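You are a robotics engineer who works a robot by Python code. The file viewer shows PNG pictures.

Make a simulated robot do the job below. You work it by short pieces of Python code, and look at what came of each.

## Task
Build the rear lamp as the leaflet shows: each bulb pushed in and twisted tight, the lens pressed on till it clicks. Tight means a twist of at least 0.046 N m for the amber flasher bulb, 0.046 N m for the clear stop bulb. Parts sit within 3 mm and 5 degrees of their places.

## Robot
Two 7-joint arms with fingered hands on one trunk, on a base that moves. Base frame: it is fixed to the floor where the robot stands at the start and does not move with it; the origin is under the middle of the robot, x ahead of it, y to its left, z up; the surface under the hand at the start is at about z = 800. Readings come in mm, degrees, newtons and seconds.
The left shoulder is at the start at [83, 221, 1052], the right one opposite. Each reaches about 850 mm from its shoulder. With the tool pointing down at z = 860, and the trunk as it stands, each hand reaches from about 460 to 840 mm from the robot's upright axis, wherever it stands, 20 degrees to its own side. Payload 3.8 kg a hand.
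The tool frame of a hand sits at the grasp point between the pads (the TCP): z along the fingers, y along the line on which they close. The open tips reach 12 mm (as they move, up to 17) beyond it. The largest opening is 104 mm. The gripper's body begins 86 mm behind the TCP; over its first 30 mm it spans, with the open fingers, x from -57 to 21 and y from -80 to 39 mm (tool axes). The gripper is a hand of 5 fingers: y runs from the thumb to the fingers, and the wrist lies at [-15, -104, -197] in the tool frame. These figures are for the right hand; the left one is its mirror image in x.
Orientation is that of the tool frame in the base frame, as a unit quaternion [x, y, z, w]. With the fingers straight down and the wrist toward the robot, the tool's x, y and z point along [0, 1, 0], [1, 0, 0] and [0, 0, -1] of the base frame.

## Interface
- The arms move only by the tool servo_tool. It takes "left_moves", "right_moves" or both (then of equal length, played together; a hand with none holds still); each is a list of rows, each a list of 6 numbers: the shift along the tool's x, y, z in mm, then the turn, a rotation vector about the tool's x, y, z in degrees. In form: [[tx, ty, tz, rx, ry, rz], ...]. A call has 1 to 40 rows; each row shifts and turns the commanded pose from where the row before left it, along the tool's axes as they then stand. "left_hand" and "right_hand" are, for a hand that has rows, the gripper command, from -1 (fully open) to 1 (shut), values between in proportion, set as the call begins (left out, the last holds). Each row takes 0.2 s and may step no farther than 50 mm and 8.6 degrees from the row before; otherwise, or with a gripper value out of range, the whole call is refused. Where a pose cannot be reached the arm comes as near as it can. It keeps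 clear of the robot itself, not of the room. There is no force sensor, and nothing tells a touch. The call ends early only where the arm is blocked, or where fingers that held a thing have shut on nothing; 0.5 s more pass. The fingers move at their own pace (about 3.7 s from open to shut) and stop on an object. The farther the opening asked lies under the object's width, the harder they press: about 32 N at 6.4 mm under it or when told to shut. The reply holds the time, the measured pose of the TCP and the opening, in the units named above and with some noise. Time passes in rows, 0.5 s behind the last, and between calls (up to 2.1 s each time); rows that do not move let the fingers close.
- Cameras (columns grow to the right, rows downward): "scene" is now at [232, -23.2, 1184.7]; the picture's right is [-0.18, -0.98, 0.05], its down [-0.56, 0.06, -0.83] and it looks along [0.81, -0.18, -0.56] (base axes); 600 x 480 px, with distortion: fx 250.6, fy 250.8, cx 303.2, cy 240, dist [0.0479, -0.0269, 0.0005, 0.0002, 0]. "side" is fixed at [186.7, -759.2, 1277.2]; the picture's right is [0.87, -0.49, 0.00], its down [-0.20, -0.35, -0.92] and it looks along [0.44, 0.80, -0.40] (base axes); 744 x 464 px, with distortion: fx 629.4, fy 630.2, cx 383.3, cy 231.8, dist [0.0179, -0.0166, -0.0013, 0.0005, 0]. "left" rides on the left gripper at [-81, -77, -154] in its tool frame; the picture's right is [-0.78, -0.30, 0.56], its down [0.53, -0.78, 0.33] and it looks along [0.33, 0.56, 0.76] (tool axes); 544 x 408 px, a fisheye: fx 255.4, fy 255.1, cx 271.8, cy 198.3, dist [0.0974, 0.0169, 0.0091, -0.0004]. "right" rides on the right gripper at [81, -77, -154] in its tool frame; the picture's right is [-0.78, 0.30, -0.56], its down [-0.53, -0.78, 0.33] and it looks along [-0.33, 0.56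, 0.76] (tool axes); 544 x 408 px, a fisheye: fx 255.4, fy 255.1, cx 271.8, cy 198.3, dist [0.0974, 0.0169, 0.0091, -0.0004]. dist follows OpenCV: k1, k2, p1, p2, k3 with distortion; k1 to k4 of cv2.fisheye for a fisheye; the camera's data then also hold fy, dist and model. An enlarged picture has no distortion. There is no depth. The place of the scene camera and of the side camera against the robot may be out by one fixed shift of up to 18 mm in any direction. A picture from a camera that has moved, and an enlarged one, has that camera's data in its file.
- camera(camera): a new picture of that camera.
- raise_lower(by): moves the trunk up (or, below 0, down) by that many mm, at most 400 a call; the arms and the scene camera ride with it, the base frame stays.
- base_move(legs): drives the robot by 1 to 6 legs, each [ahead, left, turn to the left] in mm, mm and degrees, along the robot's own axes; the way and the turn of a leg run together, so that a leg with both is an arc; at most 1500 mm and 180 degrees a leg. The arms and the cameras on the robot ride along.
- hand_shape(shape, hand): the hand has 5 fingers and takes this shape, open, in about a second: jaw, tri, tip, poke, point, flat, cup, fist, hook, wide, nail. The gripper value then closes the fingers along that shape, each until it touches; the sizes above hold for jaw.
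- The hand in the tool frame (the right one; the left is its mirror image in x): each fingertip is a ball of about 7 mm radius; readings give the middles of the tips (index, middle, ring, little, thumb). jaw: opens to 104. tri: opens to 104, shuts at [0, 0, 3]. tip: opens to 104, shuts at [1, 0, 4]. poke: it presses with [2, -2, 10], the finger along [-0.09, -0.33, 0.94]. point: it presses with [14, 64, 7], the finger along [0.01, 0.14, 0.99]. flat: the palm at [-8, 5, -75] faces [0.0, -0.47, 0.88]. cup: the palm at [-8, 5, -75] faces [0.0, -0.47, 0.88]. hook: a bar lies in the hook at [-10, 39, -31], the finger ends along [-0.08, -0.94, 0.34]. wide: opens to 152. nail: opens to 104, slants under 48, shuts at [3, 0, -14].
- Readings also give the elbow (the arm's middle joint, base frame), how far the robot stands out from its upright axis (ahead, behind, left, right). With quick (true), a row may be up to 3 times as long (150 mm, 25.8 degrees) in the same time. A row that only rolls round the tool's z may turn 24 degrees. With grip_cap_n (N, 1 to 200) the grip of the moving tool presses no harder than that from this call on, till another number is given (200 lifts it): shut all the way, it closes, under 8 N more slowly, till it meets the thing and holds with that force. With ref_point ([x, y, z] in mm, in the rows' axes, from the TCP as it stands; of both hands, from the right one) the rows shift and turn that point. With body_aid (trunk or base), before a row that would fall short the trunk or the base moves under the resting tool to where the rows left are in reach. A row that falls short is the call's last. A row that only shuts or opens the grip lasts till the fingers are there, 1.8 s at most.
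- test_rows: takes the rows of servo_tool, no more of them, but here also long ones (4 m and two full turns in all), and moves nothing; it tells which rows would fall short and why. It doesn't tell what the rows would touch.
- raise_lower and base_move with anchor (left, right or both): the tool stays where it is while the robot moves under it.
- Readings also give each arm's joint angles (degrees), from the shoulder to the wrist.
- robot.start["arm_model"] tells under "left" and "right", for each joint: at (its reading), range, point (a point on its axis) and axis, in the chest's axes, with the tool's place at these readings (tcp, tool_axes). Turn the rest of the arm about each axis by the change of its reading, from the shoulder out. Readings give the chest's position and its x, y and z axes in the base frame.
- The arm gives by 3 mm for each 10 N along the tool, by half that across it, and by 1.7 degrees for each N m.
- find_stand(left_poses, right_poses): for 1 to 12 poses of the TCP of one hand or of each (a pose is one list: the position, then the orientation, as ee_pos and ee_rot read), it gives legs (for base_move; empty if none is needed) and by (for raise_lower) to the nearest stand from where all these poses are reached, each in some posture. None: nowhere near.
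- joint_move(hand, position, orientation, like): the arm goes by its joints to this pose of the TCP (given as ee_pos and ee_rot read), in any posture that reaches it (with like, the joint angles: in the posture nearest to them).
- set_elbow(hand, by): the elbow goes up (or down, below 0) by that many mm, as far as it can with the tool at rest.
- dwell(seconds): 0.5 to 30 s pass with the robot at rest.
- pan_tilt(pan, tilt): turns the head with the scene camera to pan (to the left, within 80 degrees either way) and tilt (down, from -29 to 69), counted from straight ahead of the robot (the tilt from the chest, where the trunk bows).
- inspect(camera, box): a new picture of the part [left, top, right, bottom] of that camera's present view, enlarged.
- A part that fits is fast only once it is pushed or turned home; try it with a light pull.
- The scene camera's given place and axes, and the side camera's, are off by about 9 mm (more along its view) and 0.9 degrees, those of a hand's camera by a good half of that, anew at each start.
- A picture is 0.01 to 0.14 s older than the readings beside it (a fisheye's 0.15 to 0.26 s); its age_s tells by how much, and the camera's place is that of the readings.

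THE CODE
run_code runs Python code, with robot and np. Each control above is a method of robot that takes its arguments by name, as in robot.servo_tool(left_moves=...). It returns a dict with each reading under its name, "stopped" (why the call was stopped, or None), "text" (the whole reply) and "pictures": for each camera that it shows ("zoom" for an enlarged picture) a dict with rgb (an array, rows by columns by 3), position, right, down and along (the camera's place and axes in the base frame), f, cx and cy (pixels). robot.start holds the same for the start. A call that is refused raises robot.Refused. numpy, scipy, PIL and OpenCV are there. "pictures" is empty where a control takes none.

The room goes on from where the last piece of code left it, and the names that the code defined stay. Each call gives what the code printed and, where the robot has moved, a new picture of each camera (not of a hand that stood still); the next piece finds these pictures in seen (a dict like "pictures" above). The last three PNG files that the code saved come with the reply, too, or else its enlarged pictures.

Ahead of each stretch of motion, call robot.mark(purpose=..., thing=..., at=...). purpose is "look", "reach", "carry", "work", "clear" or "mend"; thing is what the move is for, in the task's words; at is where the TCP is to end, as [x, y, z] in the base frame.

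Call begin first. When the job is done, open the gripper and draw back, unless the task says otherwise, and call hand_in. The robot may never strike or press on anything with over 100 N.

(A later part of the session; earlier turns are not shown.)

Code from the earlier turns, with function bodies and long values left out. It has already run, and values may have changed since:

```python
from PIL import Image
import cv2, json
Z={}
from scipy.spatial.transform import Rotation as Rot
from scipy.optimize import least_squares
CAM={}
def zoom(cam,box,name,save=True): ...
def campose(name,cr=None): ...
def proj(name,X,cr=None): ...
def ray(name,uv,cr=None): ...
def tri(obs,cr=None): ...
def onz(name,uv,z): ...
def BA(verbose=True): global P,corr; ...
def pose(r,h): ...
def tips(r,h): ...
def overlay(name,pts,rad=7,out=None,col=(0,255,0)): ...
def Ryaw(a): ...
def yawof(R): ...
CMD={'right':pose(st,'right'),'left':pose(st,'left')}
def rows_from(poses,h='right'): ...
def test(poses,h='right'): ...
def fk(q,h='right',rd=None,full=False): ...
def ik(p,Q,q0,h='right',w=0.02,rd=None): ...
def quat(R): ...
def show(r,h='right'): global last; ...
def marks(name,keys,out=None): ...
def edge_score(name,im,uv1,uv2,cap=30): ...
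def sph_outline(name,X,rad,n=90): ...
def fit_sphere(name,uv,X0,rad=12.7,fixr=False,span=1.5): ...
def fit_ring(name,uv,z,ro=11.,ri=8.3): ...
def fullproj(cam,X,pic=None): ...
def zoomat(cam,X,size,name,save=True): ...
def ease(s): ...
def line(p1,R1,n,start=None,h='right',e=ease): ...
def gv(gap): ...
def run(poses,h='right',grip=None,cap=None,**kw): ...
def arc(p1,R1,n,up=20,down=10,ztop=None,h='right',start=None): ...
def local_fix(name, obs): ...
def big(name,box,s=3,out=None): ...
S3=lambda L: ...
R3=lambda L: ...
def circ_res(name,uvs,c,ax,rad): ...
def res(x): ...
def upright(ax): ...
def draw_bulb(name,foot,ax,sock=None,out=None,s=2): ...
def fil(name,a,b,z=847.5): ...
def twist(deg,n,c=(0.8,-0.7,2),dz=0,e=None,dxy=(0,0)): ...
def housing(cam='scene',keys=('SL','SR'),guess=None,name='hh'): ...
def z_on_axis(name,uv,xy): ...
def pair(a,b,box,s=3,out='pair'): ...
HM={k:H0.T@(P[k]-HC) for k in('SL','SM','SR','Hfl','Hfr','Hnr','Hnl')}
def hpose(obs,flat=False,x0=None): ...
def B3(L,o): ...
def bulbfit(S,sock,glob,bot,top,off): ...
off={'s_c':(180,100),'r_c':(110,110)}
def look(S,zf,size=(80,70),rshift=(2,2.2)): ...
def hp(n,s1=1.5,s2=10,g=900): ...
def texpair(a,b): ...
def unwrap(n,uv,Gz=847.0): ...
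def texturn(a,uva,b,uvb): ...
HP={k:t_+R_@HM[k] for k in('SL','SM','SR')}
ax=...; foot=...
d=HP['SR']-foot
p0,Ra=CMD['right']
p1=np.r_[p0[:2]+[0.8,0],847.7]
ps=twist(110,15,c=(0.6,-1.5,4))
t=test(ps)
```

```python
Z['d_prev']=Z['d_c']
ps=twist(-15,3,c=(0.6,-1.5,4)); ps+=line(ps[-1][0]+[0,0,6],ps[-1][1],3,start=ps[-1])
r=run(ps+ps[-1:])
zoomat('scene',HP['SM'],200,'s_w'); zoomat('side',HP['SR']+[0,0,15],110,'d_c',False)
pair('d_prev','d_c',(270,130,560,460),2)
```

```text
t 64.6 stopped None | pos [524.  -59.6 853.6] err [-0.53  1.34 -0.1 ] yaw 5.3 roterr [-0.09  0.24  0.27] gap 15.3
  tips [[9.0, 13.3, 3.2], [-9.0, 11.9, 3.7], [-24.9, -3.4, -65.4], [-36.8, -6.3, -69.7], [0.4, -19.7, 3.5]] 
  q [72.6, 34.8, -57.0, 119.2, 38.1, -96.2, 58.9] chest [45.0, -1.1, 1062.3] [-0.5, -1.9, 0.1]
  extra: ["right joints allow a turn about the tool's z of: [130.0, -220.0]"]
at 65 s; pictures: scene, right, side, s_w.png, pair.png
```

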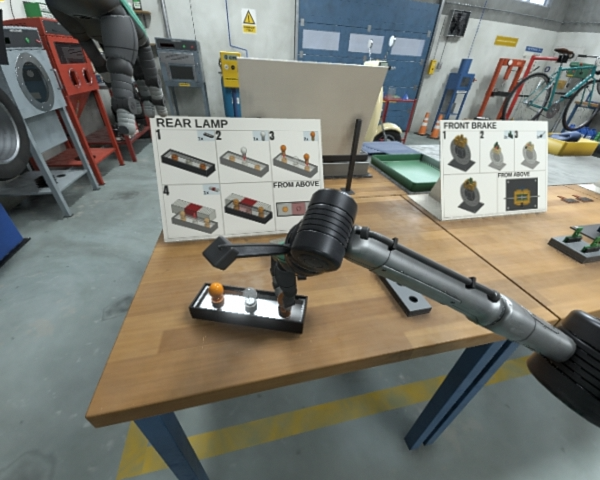

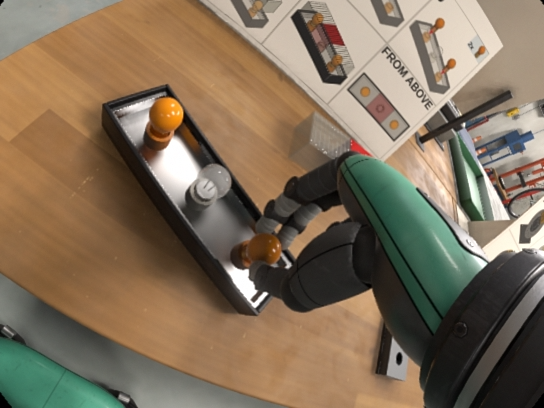

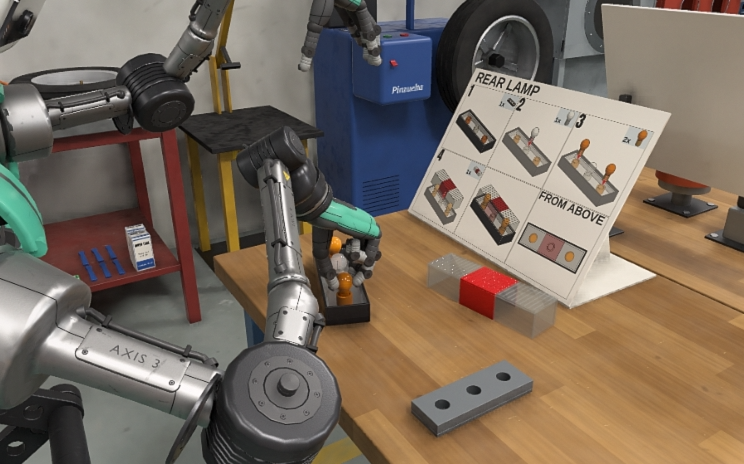

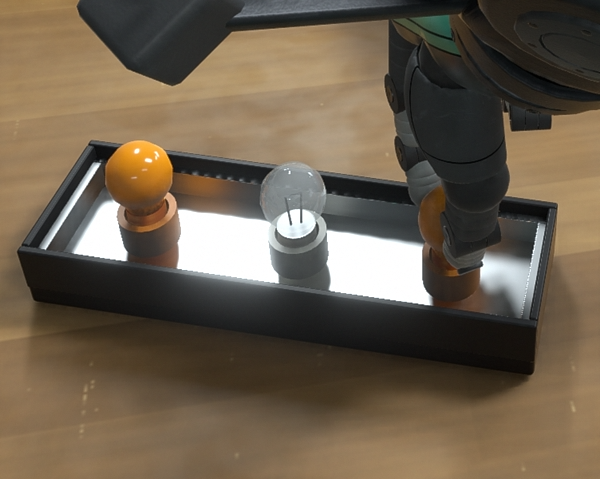

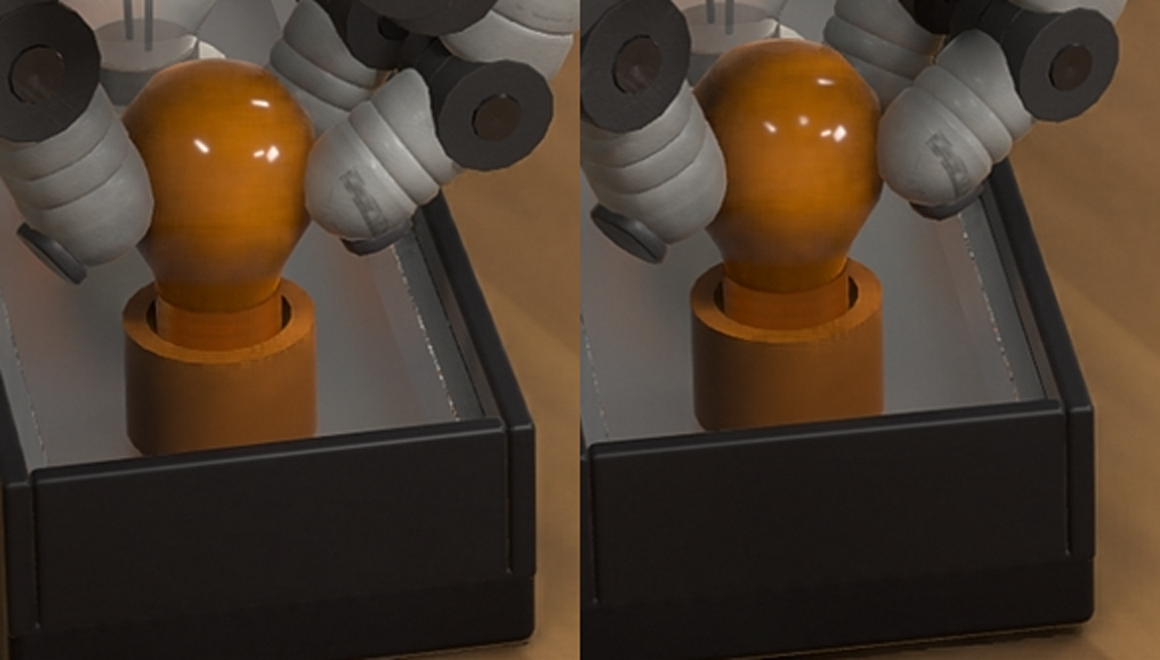

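```python
p0,Ra=CMD['right']; ps=line(p0+[0,0,-2.6],Ra,2)
LC=np.mean([P[k] for k in('Lfl','Lnl','Lfr','Lnr','Rfl','Rfr','Rnl','Rnr')],0); d=P['Lfl']+P['Lnl']-P['Lfr']-P['Lnr']; LY=np.degrees(np.arctan2(-d[0],d[1])); print(LC,LY)
g=np.r_[LC[:2]+[0.8,0],831.5]
t=test(arc(g,Ryaw(LY),18,up=24,down=26,ztop=893)); assert 'every row is in reach' in t['text']
robot.mark(purpose='clear',thing='amber flasher bulb',at=(p0+[0,0,25]).tolist())
r=run(ps)
r=run([CMD['right']],grip=gv(44))
assert r['right_finger_gap']>36
ps=arc(g,Ryaw(LY),18,up=24,down=26,ztop=893); print(np.abs(np.array(rows_from(ps))).max(0))
robot.mark(purpose='reach',thing='lens',at=g.tolist())
r=run(ps+ps[-1:],grip=gv(74))
zoomat('scene',LC,130,'s_g');overlay('s_g',tips(r,'right')[[0,1,4]])
zoomat('side',LC,130,'d_g');overlay('d_g',tips(r,'right')[[0,1,4]])
zoomat('right',LC,160,'r_g'); marks('r_g',['Rfl','Rfr','Rnr','Rnl','Lfl','Lnl'])
```

```text
[ 711.93 -145.16  840.2 ] 13.476734082502826
every row is in reach
right fingertips at the last pose, as now bent (base frame): [[724.0, -133.0, 828.0], [726.0, -151.0, 828.0], [714.0, -170.0, 898.0], [715.0, -182.0, 902.0], [693.0, -148.0, 829.0]]
t 65.2 stopped None | pos [524.2 -59.6 851.6] err [-0.33  1.34  0.5 ] yaw 5.1 roterr [0.08 0.08 0.11] gap 15.0
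  tips [[9.0, 13.3, 3.2], [-9.0, 11.9, 3.7], [-24.9, -3.4, -65.4], [-36.8, -6.3, -69.7], [0.4, -19.7, 3.5]] 
  q [72.4, 34.9, -57.1, 119.4, 37.9, -96.1, 59.1] chest [45.0, -1.2, 1062.4] [-0.5, -1.9, 0.1]
  extra: ["right joints allow a turn about the tool's z of: [130.0, -220.0]"]
t 66.9 stopped None | pos [524.4 -60.2 852.4] err [-0.13  0.74  1.3 ] yaw 5.1 roterr [-0.01  0.16  0.11] gap 42.2
  tips [[8.8, 29.3, 5.8], [-8.1, 28.4, 3.4], [-24.9, -7.5, -57.3], [-36.6, -8.0, -63.2], [0.2, -29.9, 2.4]] 
  q [72.3, 34.9, -57.1, 119.3, 37.9, -96.1, 59.1] chest [45.0, -1.2, 1062.4] [-0.5, -1.9, 0.1]
  extra: ["right joints allow a turn about the tool's z of: [130.0, -220.0]"]
[16.6  25.26 12.43  0.    0.    1.23]
t 71.1 stopped None | pos [ 712.3 -142.9  851.5] err [-0.43  2.26 20.  ] yaw 13.4 roterr [ 0.01  1.31 -0.08] gap 71.9
  tips [[9.4, 44.1, 3.9], [-7.6, 44.2, 4.2], [-24.7, -6.8, -55.8], [-36.9, -7.6, -61.4], [-1.3, -47.4, 2.0]] 
  q [82.6, 27.0, -52.6, 70.8, 50.0, -73.2, 19.5] chest [41.8, 0.3, 1063.2] [-0.5, -1.9, 0.1]
  extra: ["right joints allow a turn about the tool's z of: [90.0, -60.0]"]
r_g Rfl [230.5 133.6]
r_g Rfr [366. 224.]
r_g Rnr [323.7 370.4]
r_g Rnl [158.9 281.9]
r_g Lfl [52.7 19.2]
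r_g Lnl [-64.4 169.3]
at 71 s; pictures: scene, right, side, s_g.png, d_g.png, r_g.png
```

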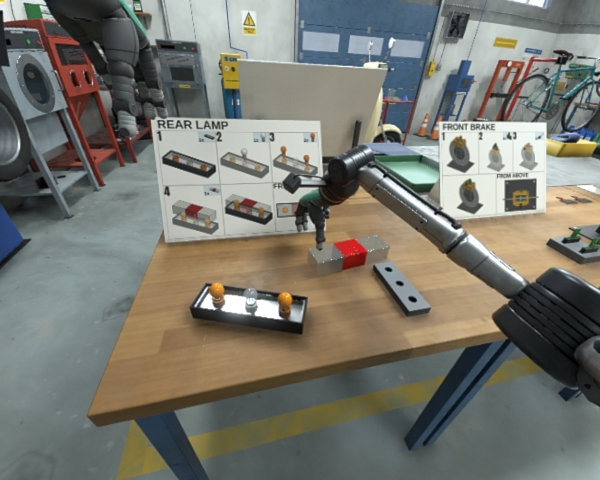

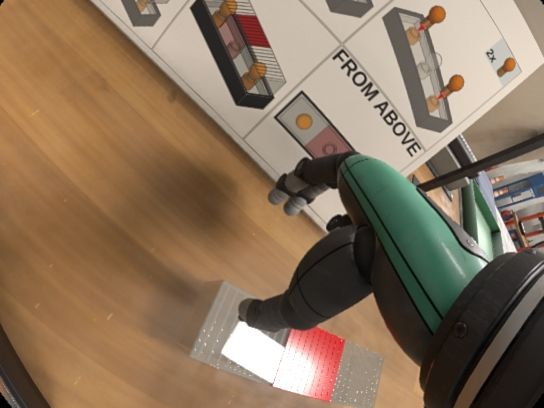

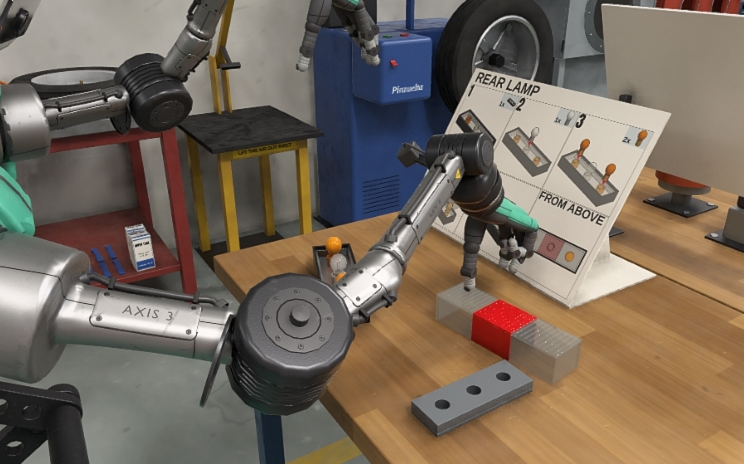

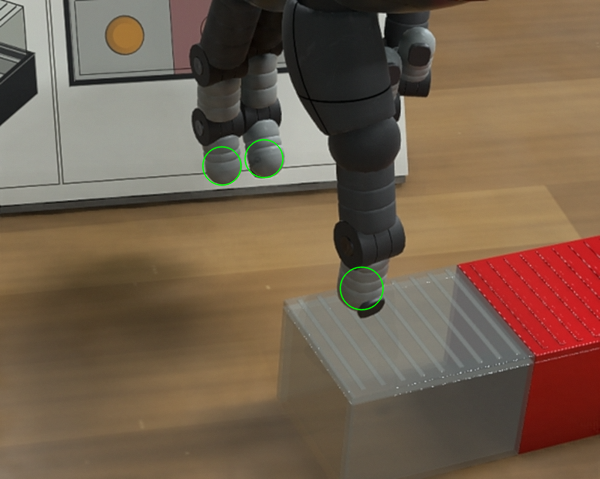

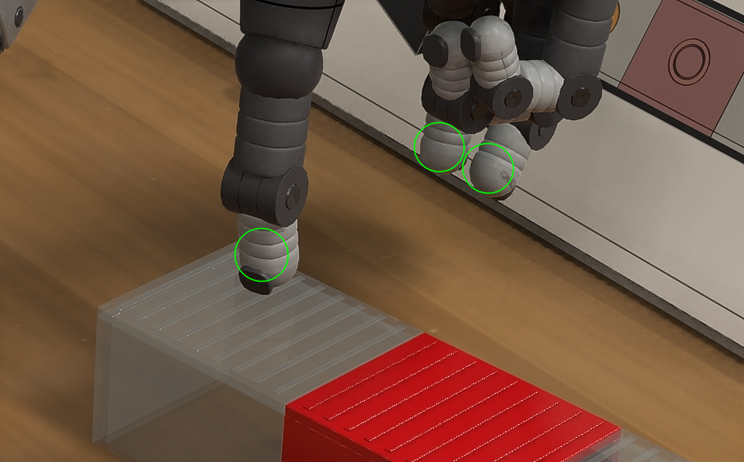

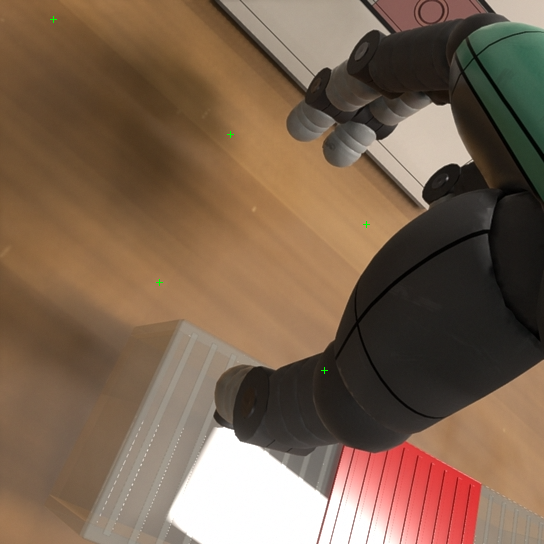

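```python
c=np.array([670,-215,825.])
zoomat('scene',c,180,'s_l3'); zoomat('side',c,150,'d_l3'); zoomat('right',c,200,'r_l3')
print(r['text'])
```

```text
time_s: 71.1
left_ee_pos: [606.0, 112.7, 1116.8]
left_ee_rot: [0.707, 0.707, 0.0, 0.001]
left_finger_gap: 103.8
left_shape: jaw
left_fingertips: [[-5.2, 57.9, 2.8], [11.5, 59.4, 4.3], [28.5, 59.7, 0.5], [42.6, 57.6, -19.1], [0.3, -58.1, 1.3]]
left_joint angles: [101.8, 16.9, -36.5, 82.7, 42.0, -115.1, 35.6]
left_elbow: [368.1, 289.0, 1058.8]
right_ee_pos: [712.3, -142.9, 851.5]
right_ee_rot: [0.62, 0.785, -0.007, -0.009]
right_finger_gap: 71.9
right_shape: tri
right_fingertips: [[9.4, 44.1, 3.9], [-7.6, 44.2, 4.2], [-24.7, -6.8, -55.8], [-36.9, -7.6, -61.4], [-1.3, -47.4, 2.0]]
right_joint angles: [82.6, 27.0, -52.6, 70.8, 50.0, -73.2, 19.5]
right_elbow: [341.4, -330.9, 966.6]
right joints allow a turn about the tool's z of: [90.0, -60.0]
trunk travel left (down, up): [-142.0, 315.0]
robot x, y, heading: [-0.5, -1.9, 0.1]
stands out: [787.0, 316.0, 366.0, 412.0]
chest position: [41.8, 0.3, 1063.2]
chest axes: [[0.9677, -0.0002, -0.2522], [0.0, 1.0, -0.0009], [0.2522, 0.0009, 0.9677]]
head pan, tilt: [-10.9, 19.4]
at 71 s; pictures: s_l3.png, d_l3.png, r_l3.png
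```

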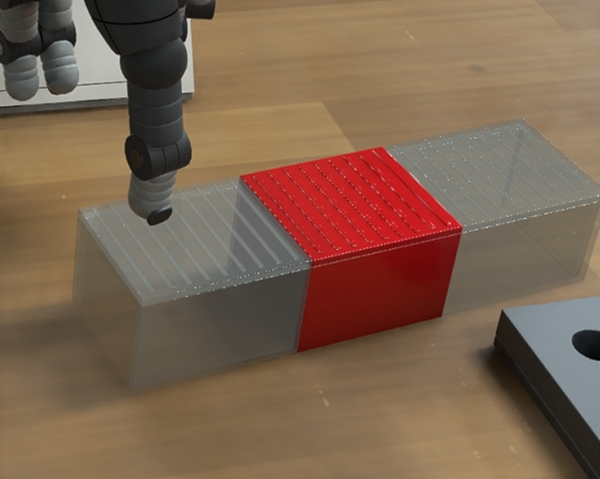

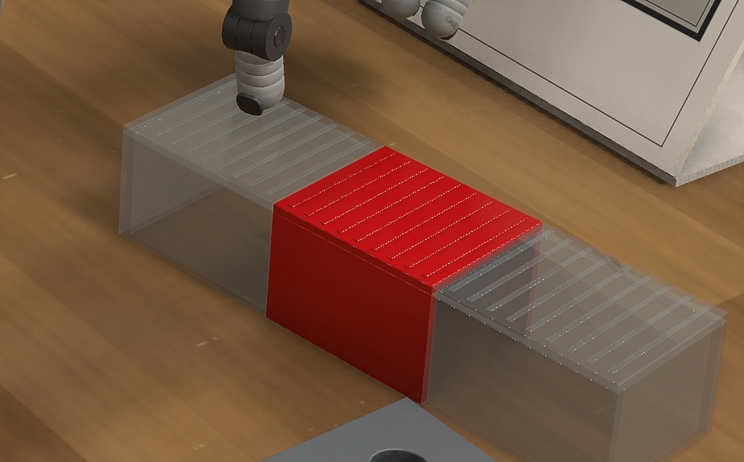

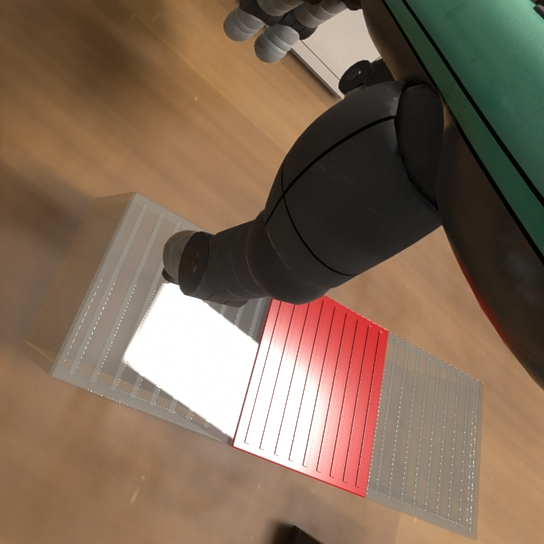

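```python
L0=Rot.from_euler('z',LY,degrees=True).as_matrix()
LM={k:L0.T@(P[k]-LC) for k in('Lfl','Lnl','Lfr','Lnr','Rfl','Rfr','Rnl','Rnr','Rnl0','Rnr0')}; print(LM)
def lpose(obs,x0,flat=False,wr=0.2):
    def T(x):
        if flat: x=np.array([x[0],x[1],840.2,0,0,x[5]])
        return x[:3],Rot.from_euler('xyz',x[3:],degrees=True).as_matrix()
    def res(x):
        t,R=T(x); return np.concatenate([(proj(n,t+R@LM[k])-uv)*(wr if CAM[n]=='right' else 1) for n,d in obs.items() for k,uv in d.items()])
    s=least_squares(res,x0,loss='soft_l1'); print('lens',s.x,'res',s.fun); return s.x
x=lpose({'s_l3':{'Rfl':(240,176),'Rfr':(383,147),'Rnr':(462,227),'Rnl':(312,261),'Lfl':(78,210),'Lnl':(139,302),'Lfr':(523,118)},'d_l3':{'Rfl':(386,146),'Rfr':(543,224),'Rnr':(433,288),'Rnl':(274,204),'Lnl':(123,125),'Lfr':(728,316),'Lnr':(618,390)},'r_l3':{'Rfr':(389,330),'Rnr':(365,498),'Rnl':(232,446),'Lfl':(135,192),'Lnl':(51,375)}},np.r_[665,-215,840,0,0,13],flat=True)
LC2=np.r_[x[:2],840.2]; LY2=x[5]
hov=np.r_[LC2[:2]+[0.8,0],866]
ps=arc(hov,Ryaw(LY2),11,up=28,down=1,ztop=874); print(np.abs(np.array(rows_from(ps))).max(0)); t=test(ps); assert 'every row is in reach' in t['text']
robot.mark(purpose='mend',thing='lens',at=hov.tolist())
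r=run(ps+ps[-1:])
def lensmarks(n,t,R,out=None,keys=None):
    im=Z[n]['rgb'].copy()
    for k in keys or LM: cv2.drawMarker(im,tuple(np.round(proj(n,t+R@LM[k])).astype(int).tolist()),(0,255,0),cv2.MARKER_CROSS,7,1)
    Image.fromarray(im).save((out or n)+'.png')
L2=Rot.from_euler('z',LY2,degrees=True).as_matrix()
for cam,n,s in(('scene','s_g',180),('side','d_g',150),('right','r_g',200)): zoomat(cam,LC2,s,n); lensmarks(n,LC2,L2)
```

```text
{'Lfl': array([27.18, 95.89, -0.15]), 'Lnl': array([-27.44,  96.01,  -0.37]), 'Lfr': array([ 27.42, -95.89,   0.18]), 'Lnr': array([-27.67, -95.94,  -0.28]), 'Rfl': array([27.64, 30.65, -0.07]), 'Rfr': array([ 26.67, -31.2 ,   0.48]), 'Rnl': array([-26.56,  31.29,  -0.09]), 'Rnr': array([-27.24, -30.82,   0.3 ]), 'Rnl0': array([-27.13,  30.75, -40.58]), 'Rnr0': array([-27.28, -31.39, -40.8 ])}
lens [ 669.18 -231.58  839.94    0.      0.     11.62] res [ 0.1  -0.3   0.98 -0.04  1.1   0.35 -0.61  0.28  1.46 -0.68  4.33 -0.13 -1.08  0.33  0.87  1.06 -0.04 -0.85 -1.46 -0.54 -0.04  0.54  0.2   3.22  0.21 -3.76
 -1.07 -2.52 -0.63 -0.54 -0.92 -1.36 -0.82 -1.89  0.09 -1.01 -0.4  -0.92]
[17.86 14.56 11.26  0.    0.    0.44]
every row is in reach
right fingertips at the last pose, as now bent (base frame): [[710.0, -213.0, 863.0], [714.0, -230.0, 863.0], [667.0, -257.0, 923.0], [669.0, -269.0, 929.0], [623.0, -241.0, 865.0]]
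t 73.6 stopped None | pos [ 670.6 -231.9  865.6] err [ 0.62 -0.32 -0.4 ] yaw 11.8 roterr [-0.02  0.16  0.15] gap 74.0
  tips [[9.4, 44.1, 3.9], [-7.6, 44.2, 4.2], [-24.7, -6.8, -55.8], [-36.9, -7.6, -61.4], [-0.2, -44.6, 3.9]] 
  q [76.6, 44.0, -47.3, 87.3, 55.4, -74.9, 19.4] chest [44.1, 0.3, 1061.5] [-0.5, -1.9, 0.1]
  extra: ["right joints allow a turn about the tool's z of: [120.0, -80.0]"]
at 74 s; pictures: scene, right, side, s_g.png, d_g.png, r_g.png
```

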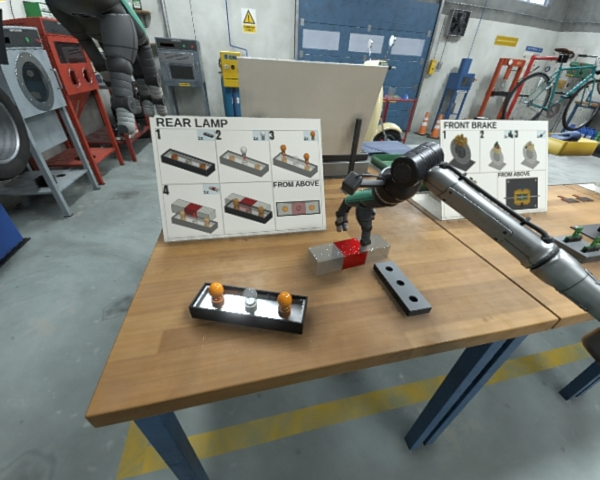

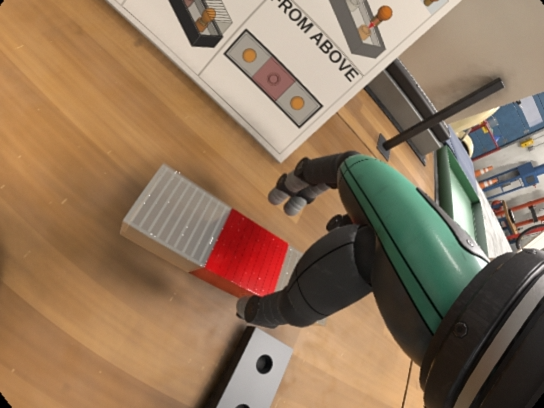

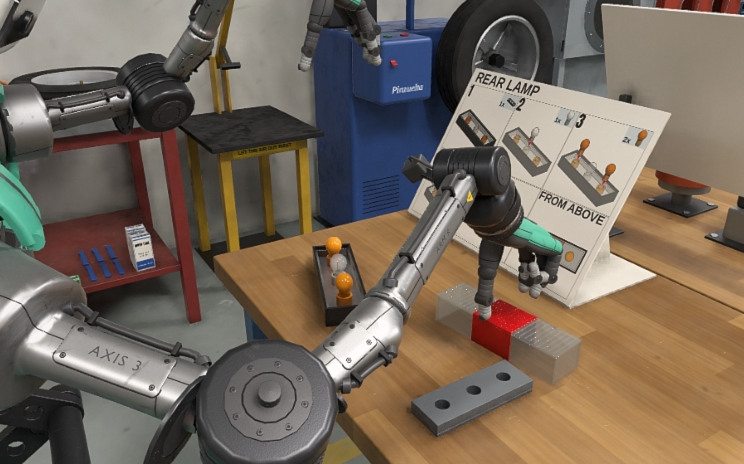

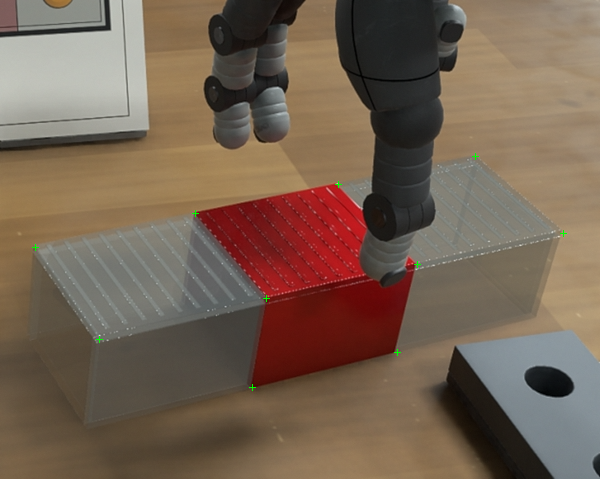

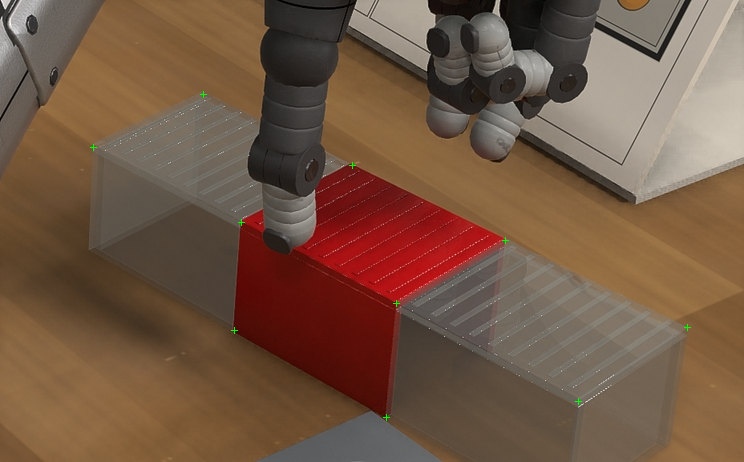

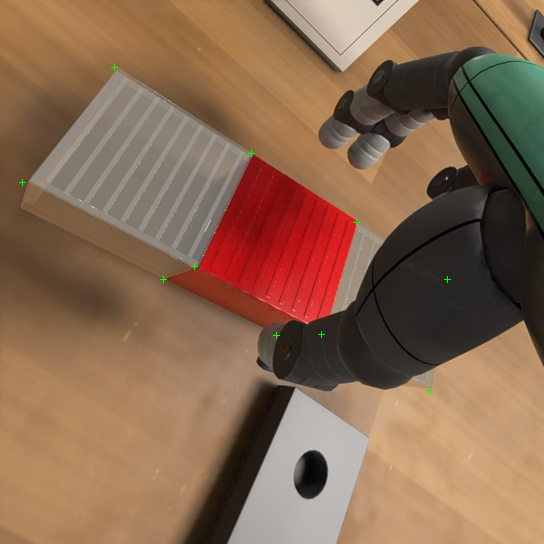

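```python
g=np.r_[hov[:2],831.5]
robot.mark(purpose='reach',thing='lens',at=g.tolist())
r=run(line(g,Ryaw(LY2),6))
if abs(r['right_ee_pos'][2]-g[2])<3:
    r=run([CMD['right']]*2,grip=1,cap=24)
for cam,n,s in(('scene','s_g',180),('side','d_g',150),('right','r_g',200)): zoomat(cam,LC2,s,n); lensmarks(n,LC2,L2)
```

```text
t 75.1 stopped None | pos [ 670.3 -230.4  832.5] err [0.32 1.18 1.  ] yaw 11.8 roterr [-0.02  0.16  0.15] gap 74.0
  tips [[9.4, 44.1, 3.9], [-7.6, 44.2, 4.2], [-24.7, -6.8, -55.8], [-36.9, -7.6, -61.4], [-0.2, -44.6, 3.9]] 
  q [73.1, 44.2, -47.9, 87.1, 53.8, -71.3, 19.7] chest [44.1, 0.2, 1061.6] [-0.5, -1.9, 0.1]
  extra: ["right joints allow a turn about the tool's z of: [120.0, -80.0]"]
t 77.2 stopped None | pos [ 670.  -230.6  832.4] err [0.02 0.98 0.9 ] yaw 11.7 roterr [0.06 0.25 0.08] gap 43.3
  tips [[8.3, 29.5, 3.1], [-7.5, 29.2, 4.3], [-23.5, -7.1, -62.0], [-35.5, -8.2, -68.4], [-0.1, -34.3, 3.9]] 
  q [73.1, 44.2, -47.9, 87.2, 53.8, -71.3, 19.7] chest [44.1, 0.2, 1061.5] [-0.5, -1.9, 0.1]
  extra: ["right joints allow a turn about the tool's z of: [120.0, -80.0]"]
at 77 s; pictures: scene, right, side, s_g.png, d_g.png, r_g.png
```

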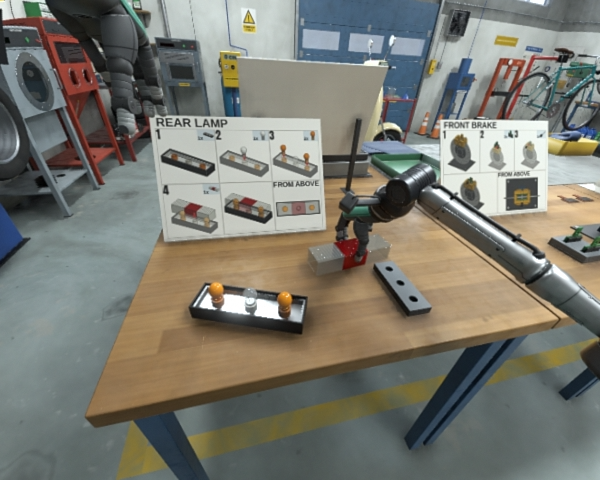

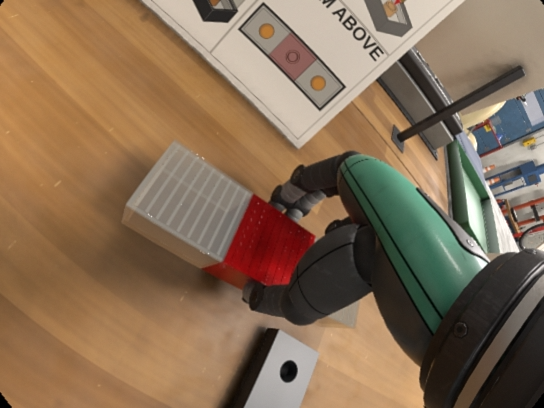

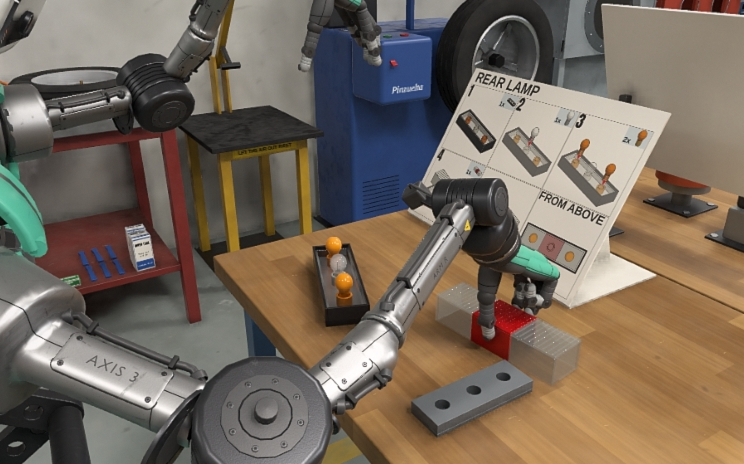

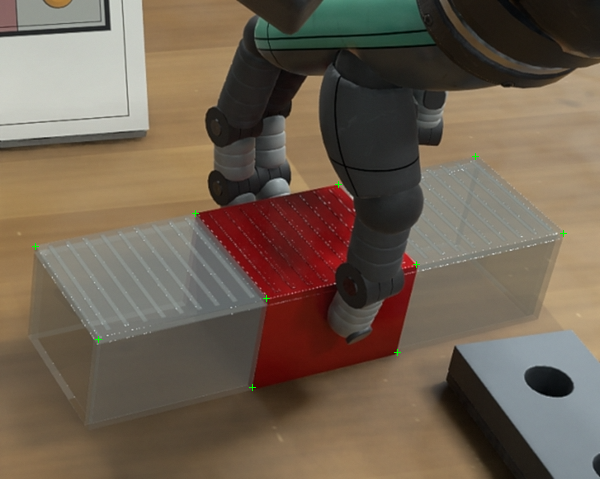

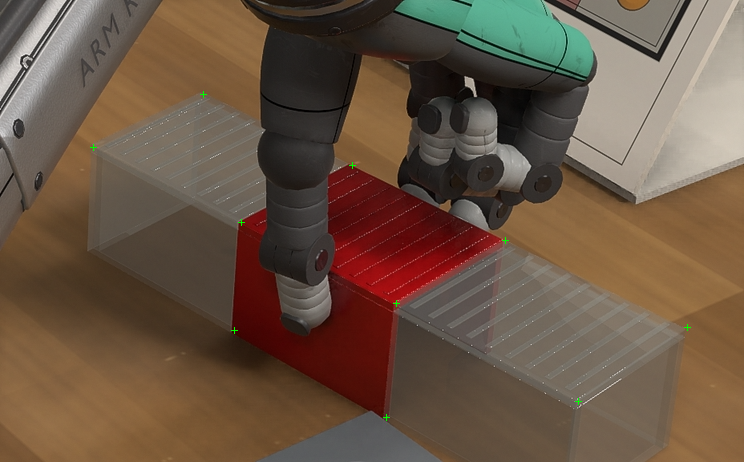

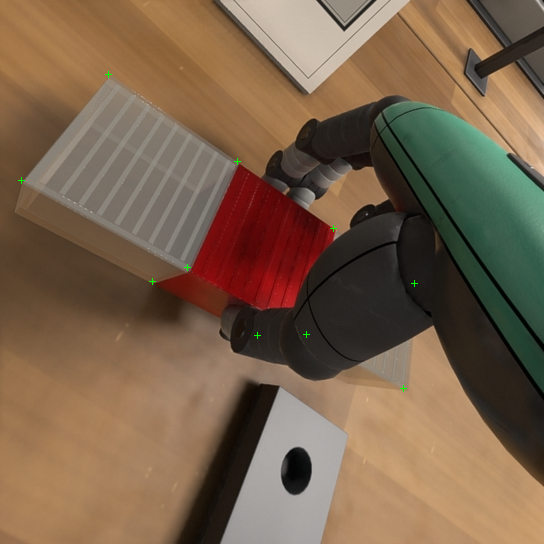

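```python
c=np.array([543,-1,828.])
zoomat('scene',c,200,'s_w'); zoomat('side',c,150,'d_w'); zoomat('left',c,240,'l_w')
```

```text
at 77 s; pictures: s_w.png, d_w.png, l_w.png
```

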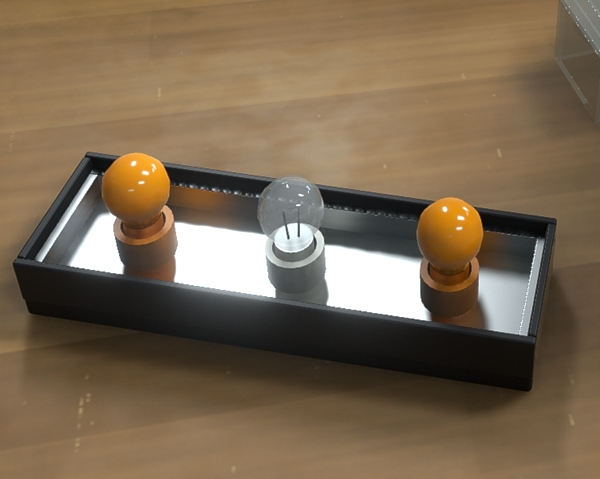

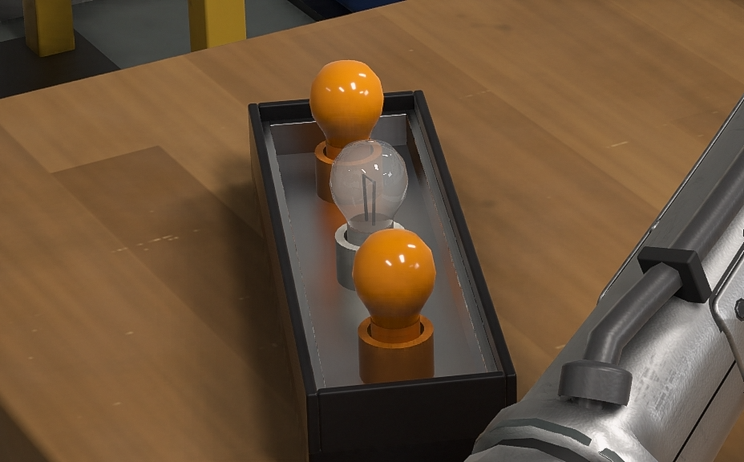

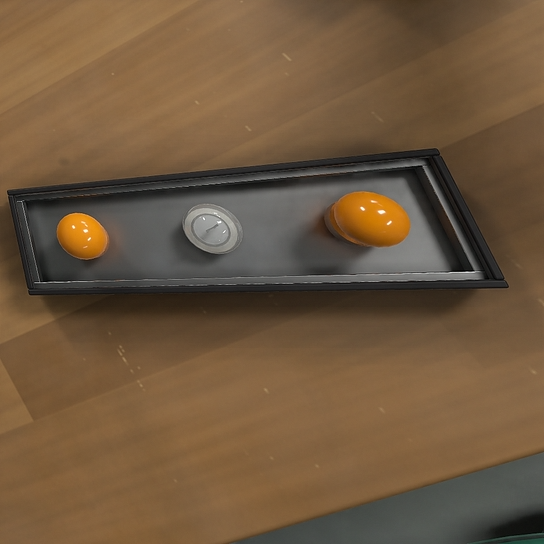

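```python
ob={'s_w':{'Hfl':(87,151),'Hfr':(557,219),'Hnr':(535,339),'Hnl':(12,261)},'d_w':{'Hfr':(516,374),'Hfl':(422,90),'Hnl':(248,104),'Hnr':(306,394)},'l_w':{'Hfl':(7,190),'Hfr':(438,148),'Hnr':(509,286),'Hnl':(28,294)}}
t_,R_=hpose(ob,flat=True); HP={k:t_+R_@HM[k] for k in('SL','SM','SR')}
GB={}
for k,o in(('SL',{'s_w':(135,185),'d_w':(346,96)}),('SM',{'s_w':(291,208),'d_w':(369,177)}),('SR',{'s_w':(450,231),'d_w':(394,270)})):
    GB[k]=tri({n:fit_sphere(n,uv,HP[k]+[0,0,20],12.5,True)[0] for n,uv in o.items()}); print(k,GB[k],GB[k]-HP[k])
HY=np.degrees(np.arctan2(R_[1,0],R_[0,0])); d=GB['SL']-GB['SR']; print(HY,np.degrees(np.arctan2(-d[0],d[1])))
zoomat('left',GB['SM'],40,'l_fil',False); big('l_fil',(192,192,352,352),4)
p0,Ra=CMD['right']; Q=Rot.from_euler('z',HY-LY2,degrees=True).as_matrix()
hov=np.r_[t_[:2],868+40.7]+Q@(p0-LC2); print(hov)
ps=arc(hov,Q@Ra,22,up=14,down=1,ztop=915); print(np.abs(np.array(rows_from(ps))).max(0))
cl=[]
for p,R in ps:
    Qi=R@Ra.T; ci=p-Qi@(p0-LC2)
    for gk in GB.values():
        v=(Qi@L2).T@(gk-ci)+[0,0,20.35]; cl.append(np.linalg.norm(np.maximum(np.abs(v)-[27.5,96,20.35],0))-12.5)
print('clear',min(cl)); t=test(ps+[(hov-[0,0,60],Q@Ra)]); assert 'every row is in reach' in t['text'] and min(cl)>7
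robot.mark(purpose='carry',thing='lens',at=[float(hov[0]),float(hov[1]),855])
r=run(ps+ps[-1:])
c=np.r_[t_[:2],865]
zoomat('scene',c,210,'s_w'); zoomat('side',c,170,'d_w')
```

```text
housing [543.67   0.85 826.24  -0.     0.   -18.89] res [-0.29  0.41 -0.6  -1.23 -0.79  0.74  1.79 -0.2   0.11  0.83 -1.83 -0.35  1.86 -1.07  3.29 -1.78  0.86  1.25  0.24  1.76 -0.04  0.76  2.16 -0.59]
SL [563.74  59.66 846.58] [-0.06 -0.06 20.46]
SM [543.45   0.7  846.44] [-0.22 -0.15 20.23]
SR [523.36 -58.2  846.66] [-0.18 -0.23 20.38]
-18.885556735884016 -18.910497537396726
[544.36   0.44 900.  ]
[23.57 13.81 11.53  0.    0.    3.06]
clear 8.838940173291505
every row is in reach
right fingertips at the last pose, as now bent (base frame): [[574.0, 0.0, 837.0], [569.0, -16.0, 837.0], [530.0, -19.0, 904.0], [525.0, -30.0, 909.0], [512.0, 12.0, 838.0]]
t 82.2 stopped None | pos [545.3  -0.4 900.9] err [ 0.94 -0.84  0.9 ] yaw -18.8 roterr [-0.09 -0.07  0.08] gap 42.9
  tips [[9.9, 29.1, 4.5], [-7.5, 29.2, 4.3], [-25.3, -4.4, -64.7], [-36.1, -4.7, -70.1], [-0.1, -34.3, 3.9]] 
  q [93.6, 18.4, -71.2, 102.8, 43.5, -109.8, 87.6] chest [44.2, 0.1, 1063.3] [-0.5, -1.9, 0.1]
  extra: ["right joints allow a turn about the tool's z of: [50.0, -190.0]"]
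at 82 s; pictures: scene, right, side, l_fil_big.png, s_w.png, d_w.png
```

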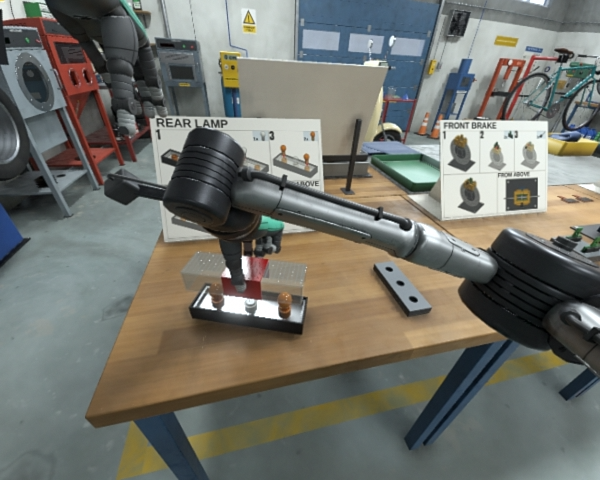

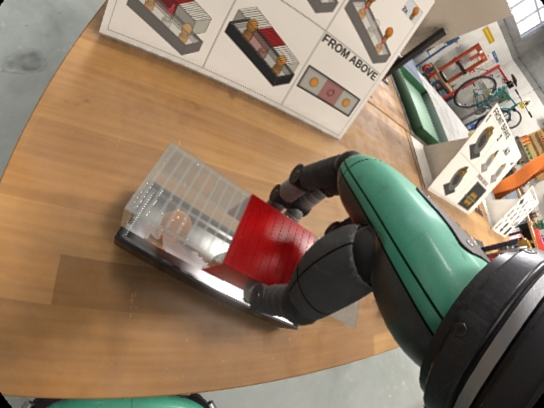

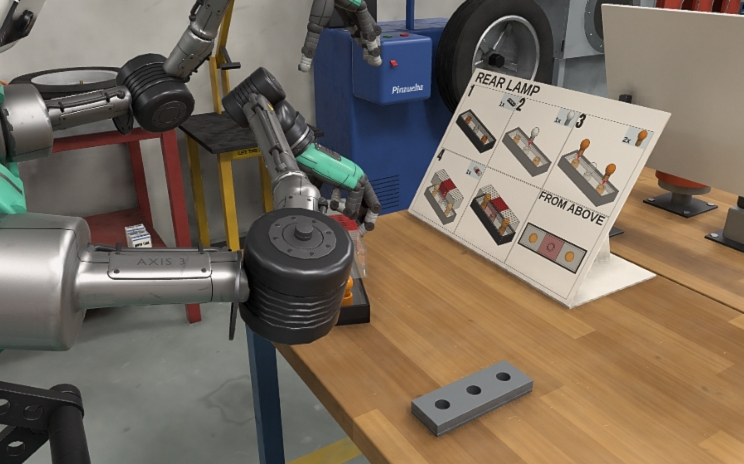

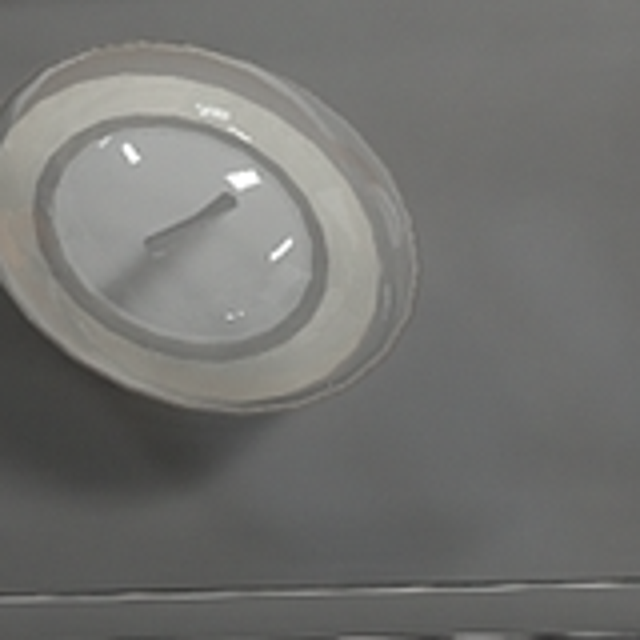

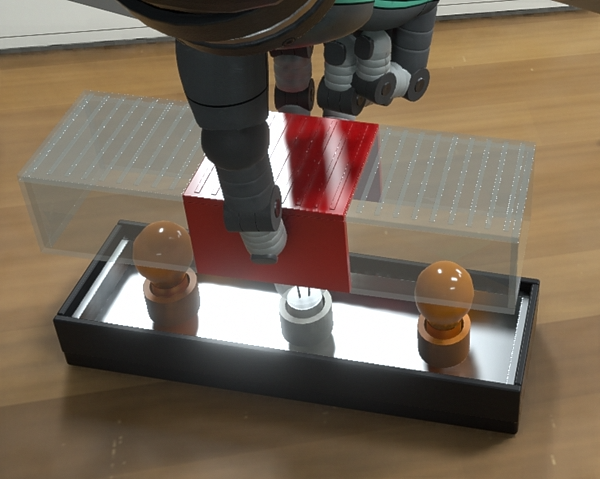

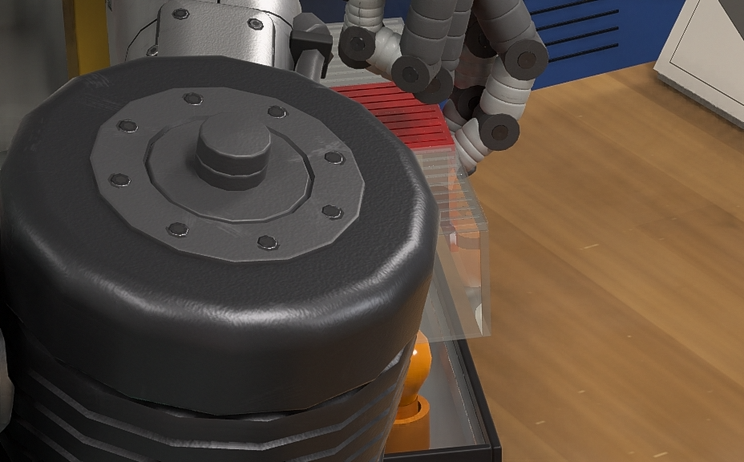

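```python
fil('l_fil',(232/4+192,200/4+192),(148/4+192,241/4+192),846.5)
LM={}
for a,sx in(('f',1),('n',-1)):
    for b,sy in(('l',1),('r',-1)):
        for c_,hl in(('L',95.9),('R',31.0)):
            LM[c_+a+b]=np.array([27.3*sx,hl*sy,0]); LM[c_+a+b+'0']=np.array([27.3*sx,hl*sy,-40.7])
x=lpose({'s_w':{'Lfl':(86,90),'Lnl':(18,178),'Lfr':(535,144),'Lnr':(520,239),'Rfr':(379,124),'Rnr':(346,215),'Rnl':(183,197),'Rnr0':(350,292),'Lnl0':(44,250),'Lnr0':(514,314)},'d_w':{'Rfr':(455,145),'Lfr':(488,224),'Lfr0':(491,335)}},np.r_[544,1,908,0,0,-19])
LR=Rot.from_euler('xyz',x[3:],degrees=True).as_matrix()
zoomat('scene',x[:3]+LR@[0,70,-30],100,'s_a'); lensmarks('s_a',x[:3],LR)
zoomat('scene',x[:3]+LR@[0,-70,-30],100,'s_b2'); lensmarks('s_b2',x[:3],LR)
zoomat('right',x[:3]+LR@[0,50,-20],130,'r_a'); lensmarks('r_a',x[:3],LR)
print(np.degrees(Rot.from_matrix(R_.T@LR).as_rotvec()),R_.T@(x[:3]-t_))
```

```text
filament -85.8 6.1 [544.09   0.71 846.5 ]
lens [543.1    1.96 909.46  -0.02  -0.62 -17.8 ] res [ 0.09 -0.12  0.51 -1.91  0.87 -0.83 -1.41  0.1   1.12  0.72 -1.04  2.22  0.36 -0.14  0.37  0.08 -1.9   1.46 -0.03 -0.36 -0.29  0.21  0.4   0.22  0.13 -0.91]
[-0.02 -0.63  1.08] [-0.9   0.86 83.26]
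at 82 s; pictures: s_a.png, s_b2.png, r_a.png
```

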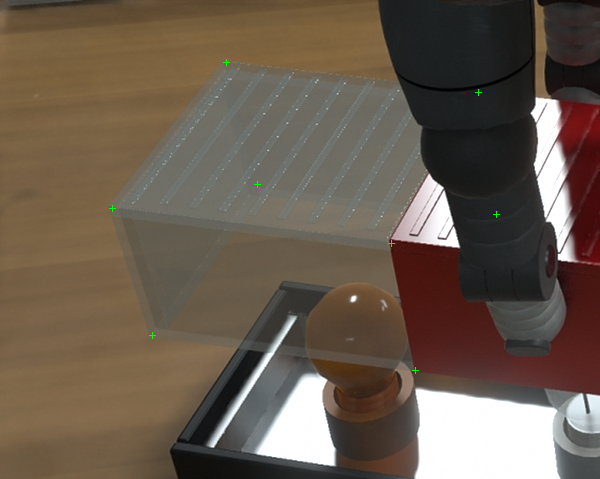

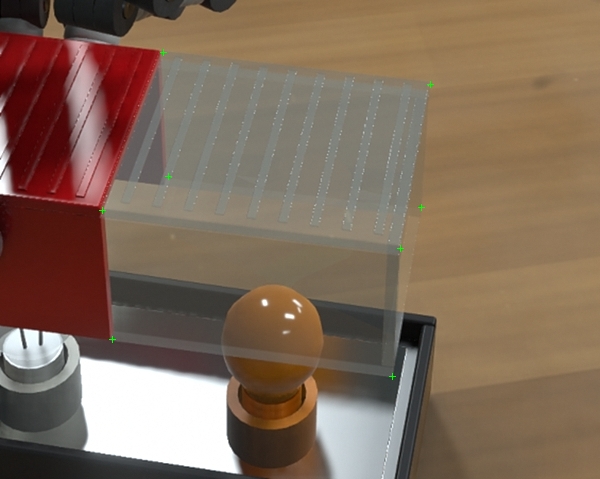

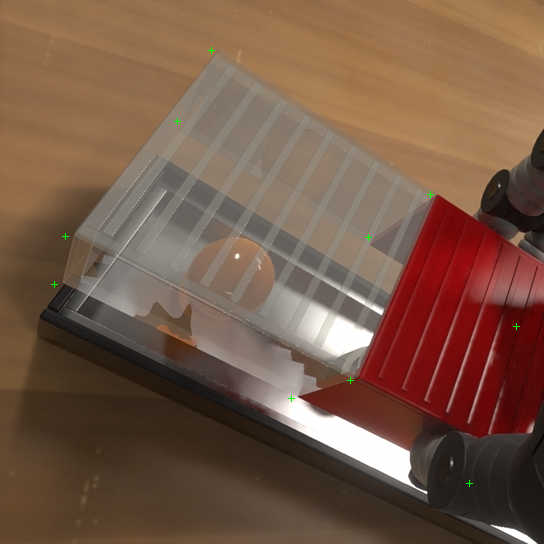

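```python
def lens_goal(x,ztop):
    LR=Rot.from_euler('xyz',x[3:],degrees=True).as_matrix(); p0,Ra=CMD['right']; Q=R_@LR.T
    return np.r_[t_[:2],ztop]+Q@(p0-x[:3]),Q@Ra
p1,R1=lens_goal(x,872.7); ps=line(p1,R1,7); r=run(ps+ps[-1:])
T0=np.r_[t_[:2],872.7]
def both(n):
    im=cv2.resize(Z[n]['rgb'],None,fx=2,fy=2,interpolation=cv2.INTER_CUBIC)
    for k in LM: cv2.drawMarker(im,tuple(np.round(proj(n,T0+R_@LM[k])*2+.5).astype(int).tolist()),(0,255,0),cv2.MARKER_CROSS,5,1)
    for k in('Hfl','Hfr','Hnr','Hnl'): cv2.drawMarker(im,tuple(np.round(proj(n,t_+R_@HM[k])*2+.5).astype(int).tolist()),(0,255,255),cv2.MARKER_CROSS,5,1)
    Image.fromarray(im).save(n+'.png')
zoomat('scene',T0+R_@[0,70,-30],95,'s_a',False); both('s_a')
zoomat('scene',T0+R_@[0,-70,-30],95,'s_b2',False); both('s_b2')
zoomat('side',T0+R_@[0,-60,-30],110,'d_a',False); both('d_a')
```

```text
t 84.6 stopped None | pos [545.    0.  864.9] err [0.2  0.65 1.68] yaw -19.8 roterr [-0.14 -0.11  0.18] gap 43.2
  tips [[9.9, 29.1, 4.5], [-7.5, 29.2, 4.3], [-25.3, -4.4, -64.7], [-36.1, -4.7, -70.1], [1.3, -34.8, 2.8]] 
  q [93.0, 19.7, -76.4, 102.8, 43.7, -105.8, 91.5] chest [44.0, 0.0, 1063.3] [-0.5, -1.9, 0.1]
  extra: ["right joints allow a turn about the tool's z of: [110.0, -190.0]"]
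at 85 s; pictures: scene, right, side, s_a.png, s_b2.png, d_a.png
```

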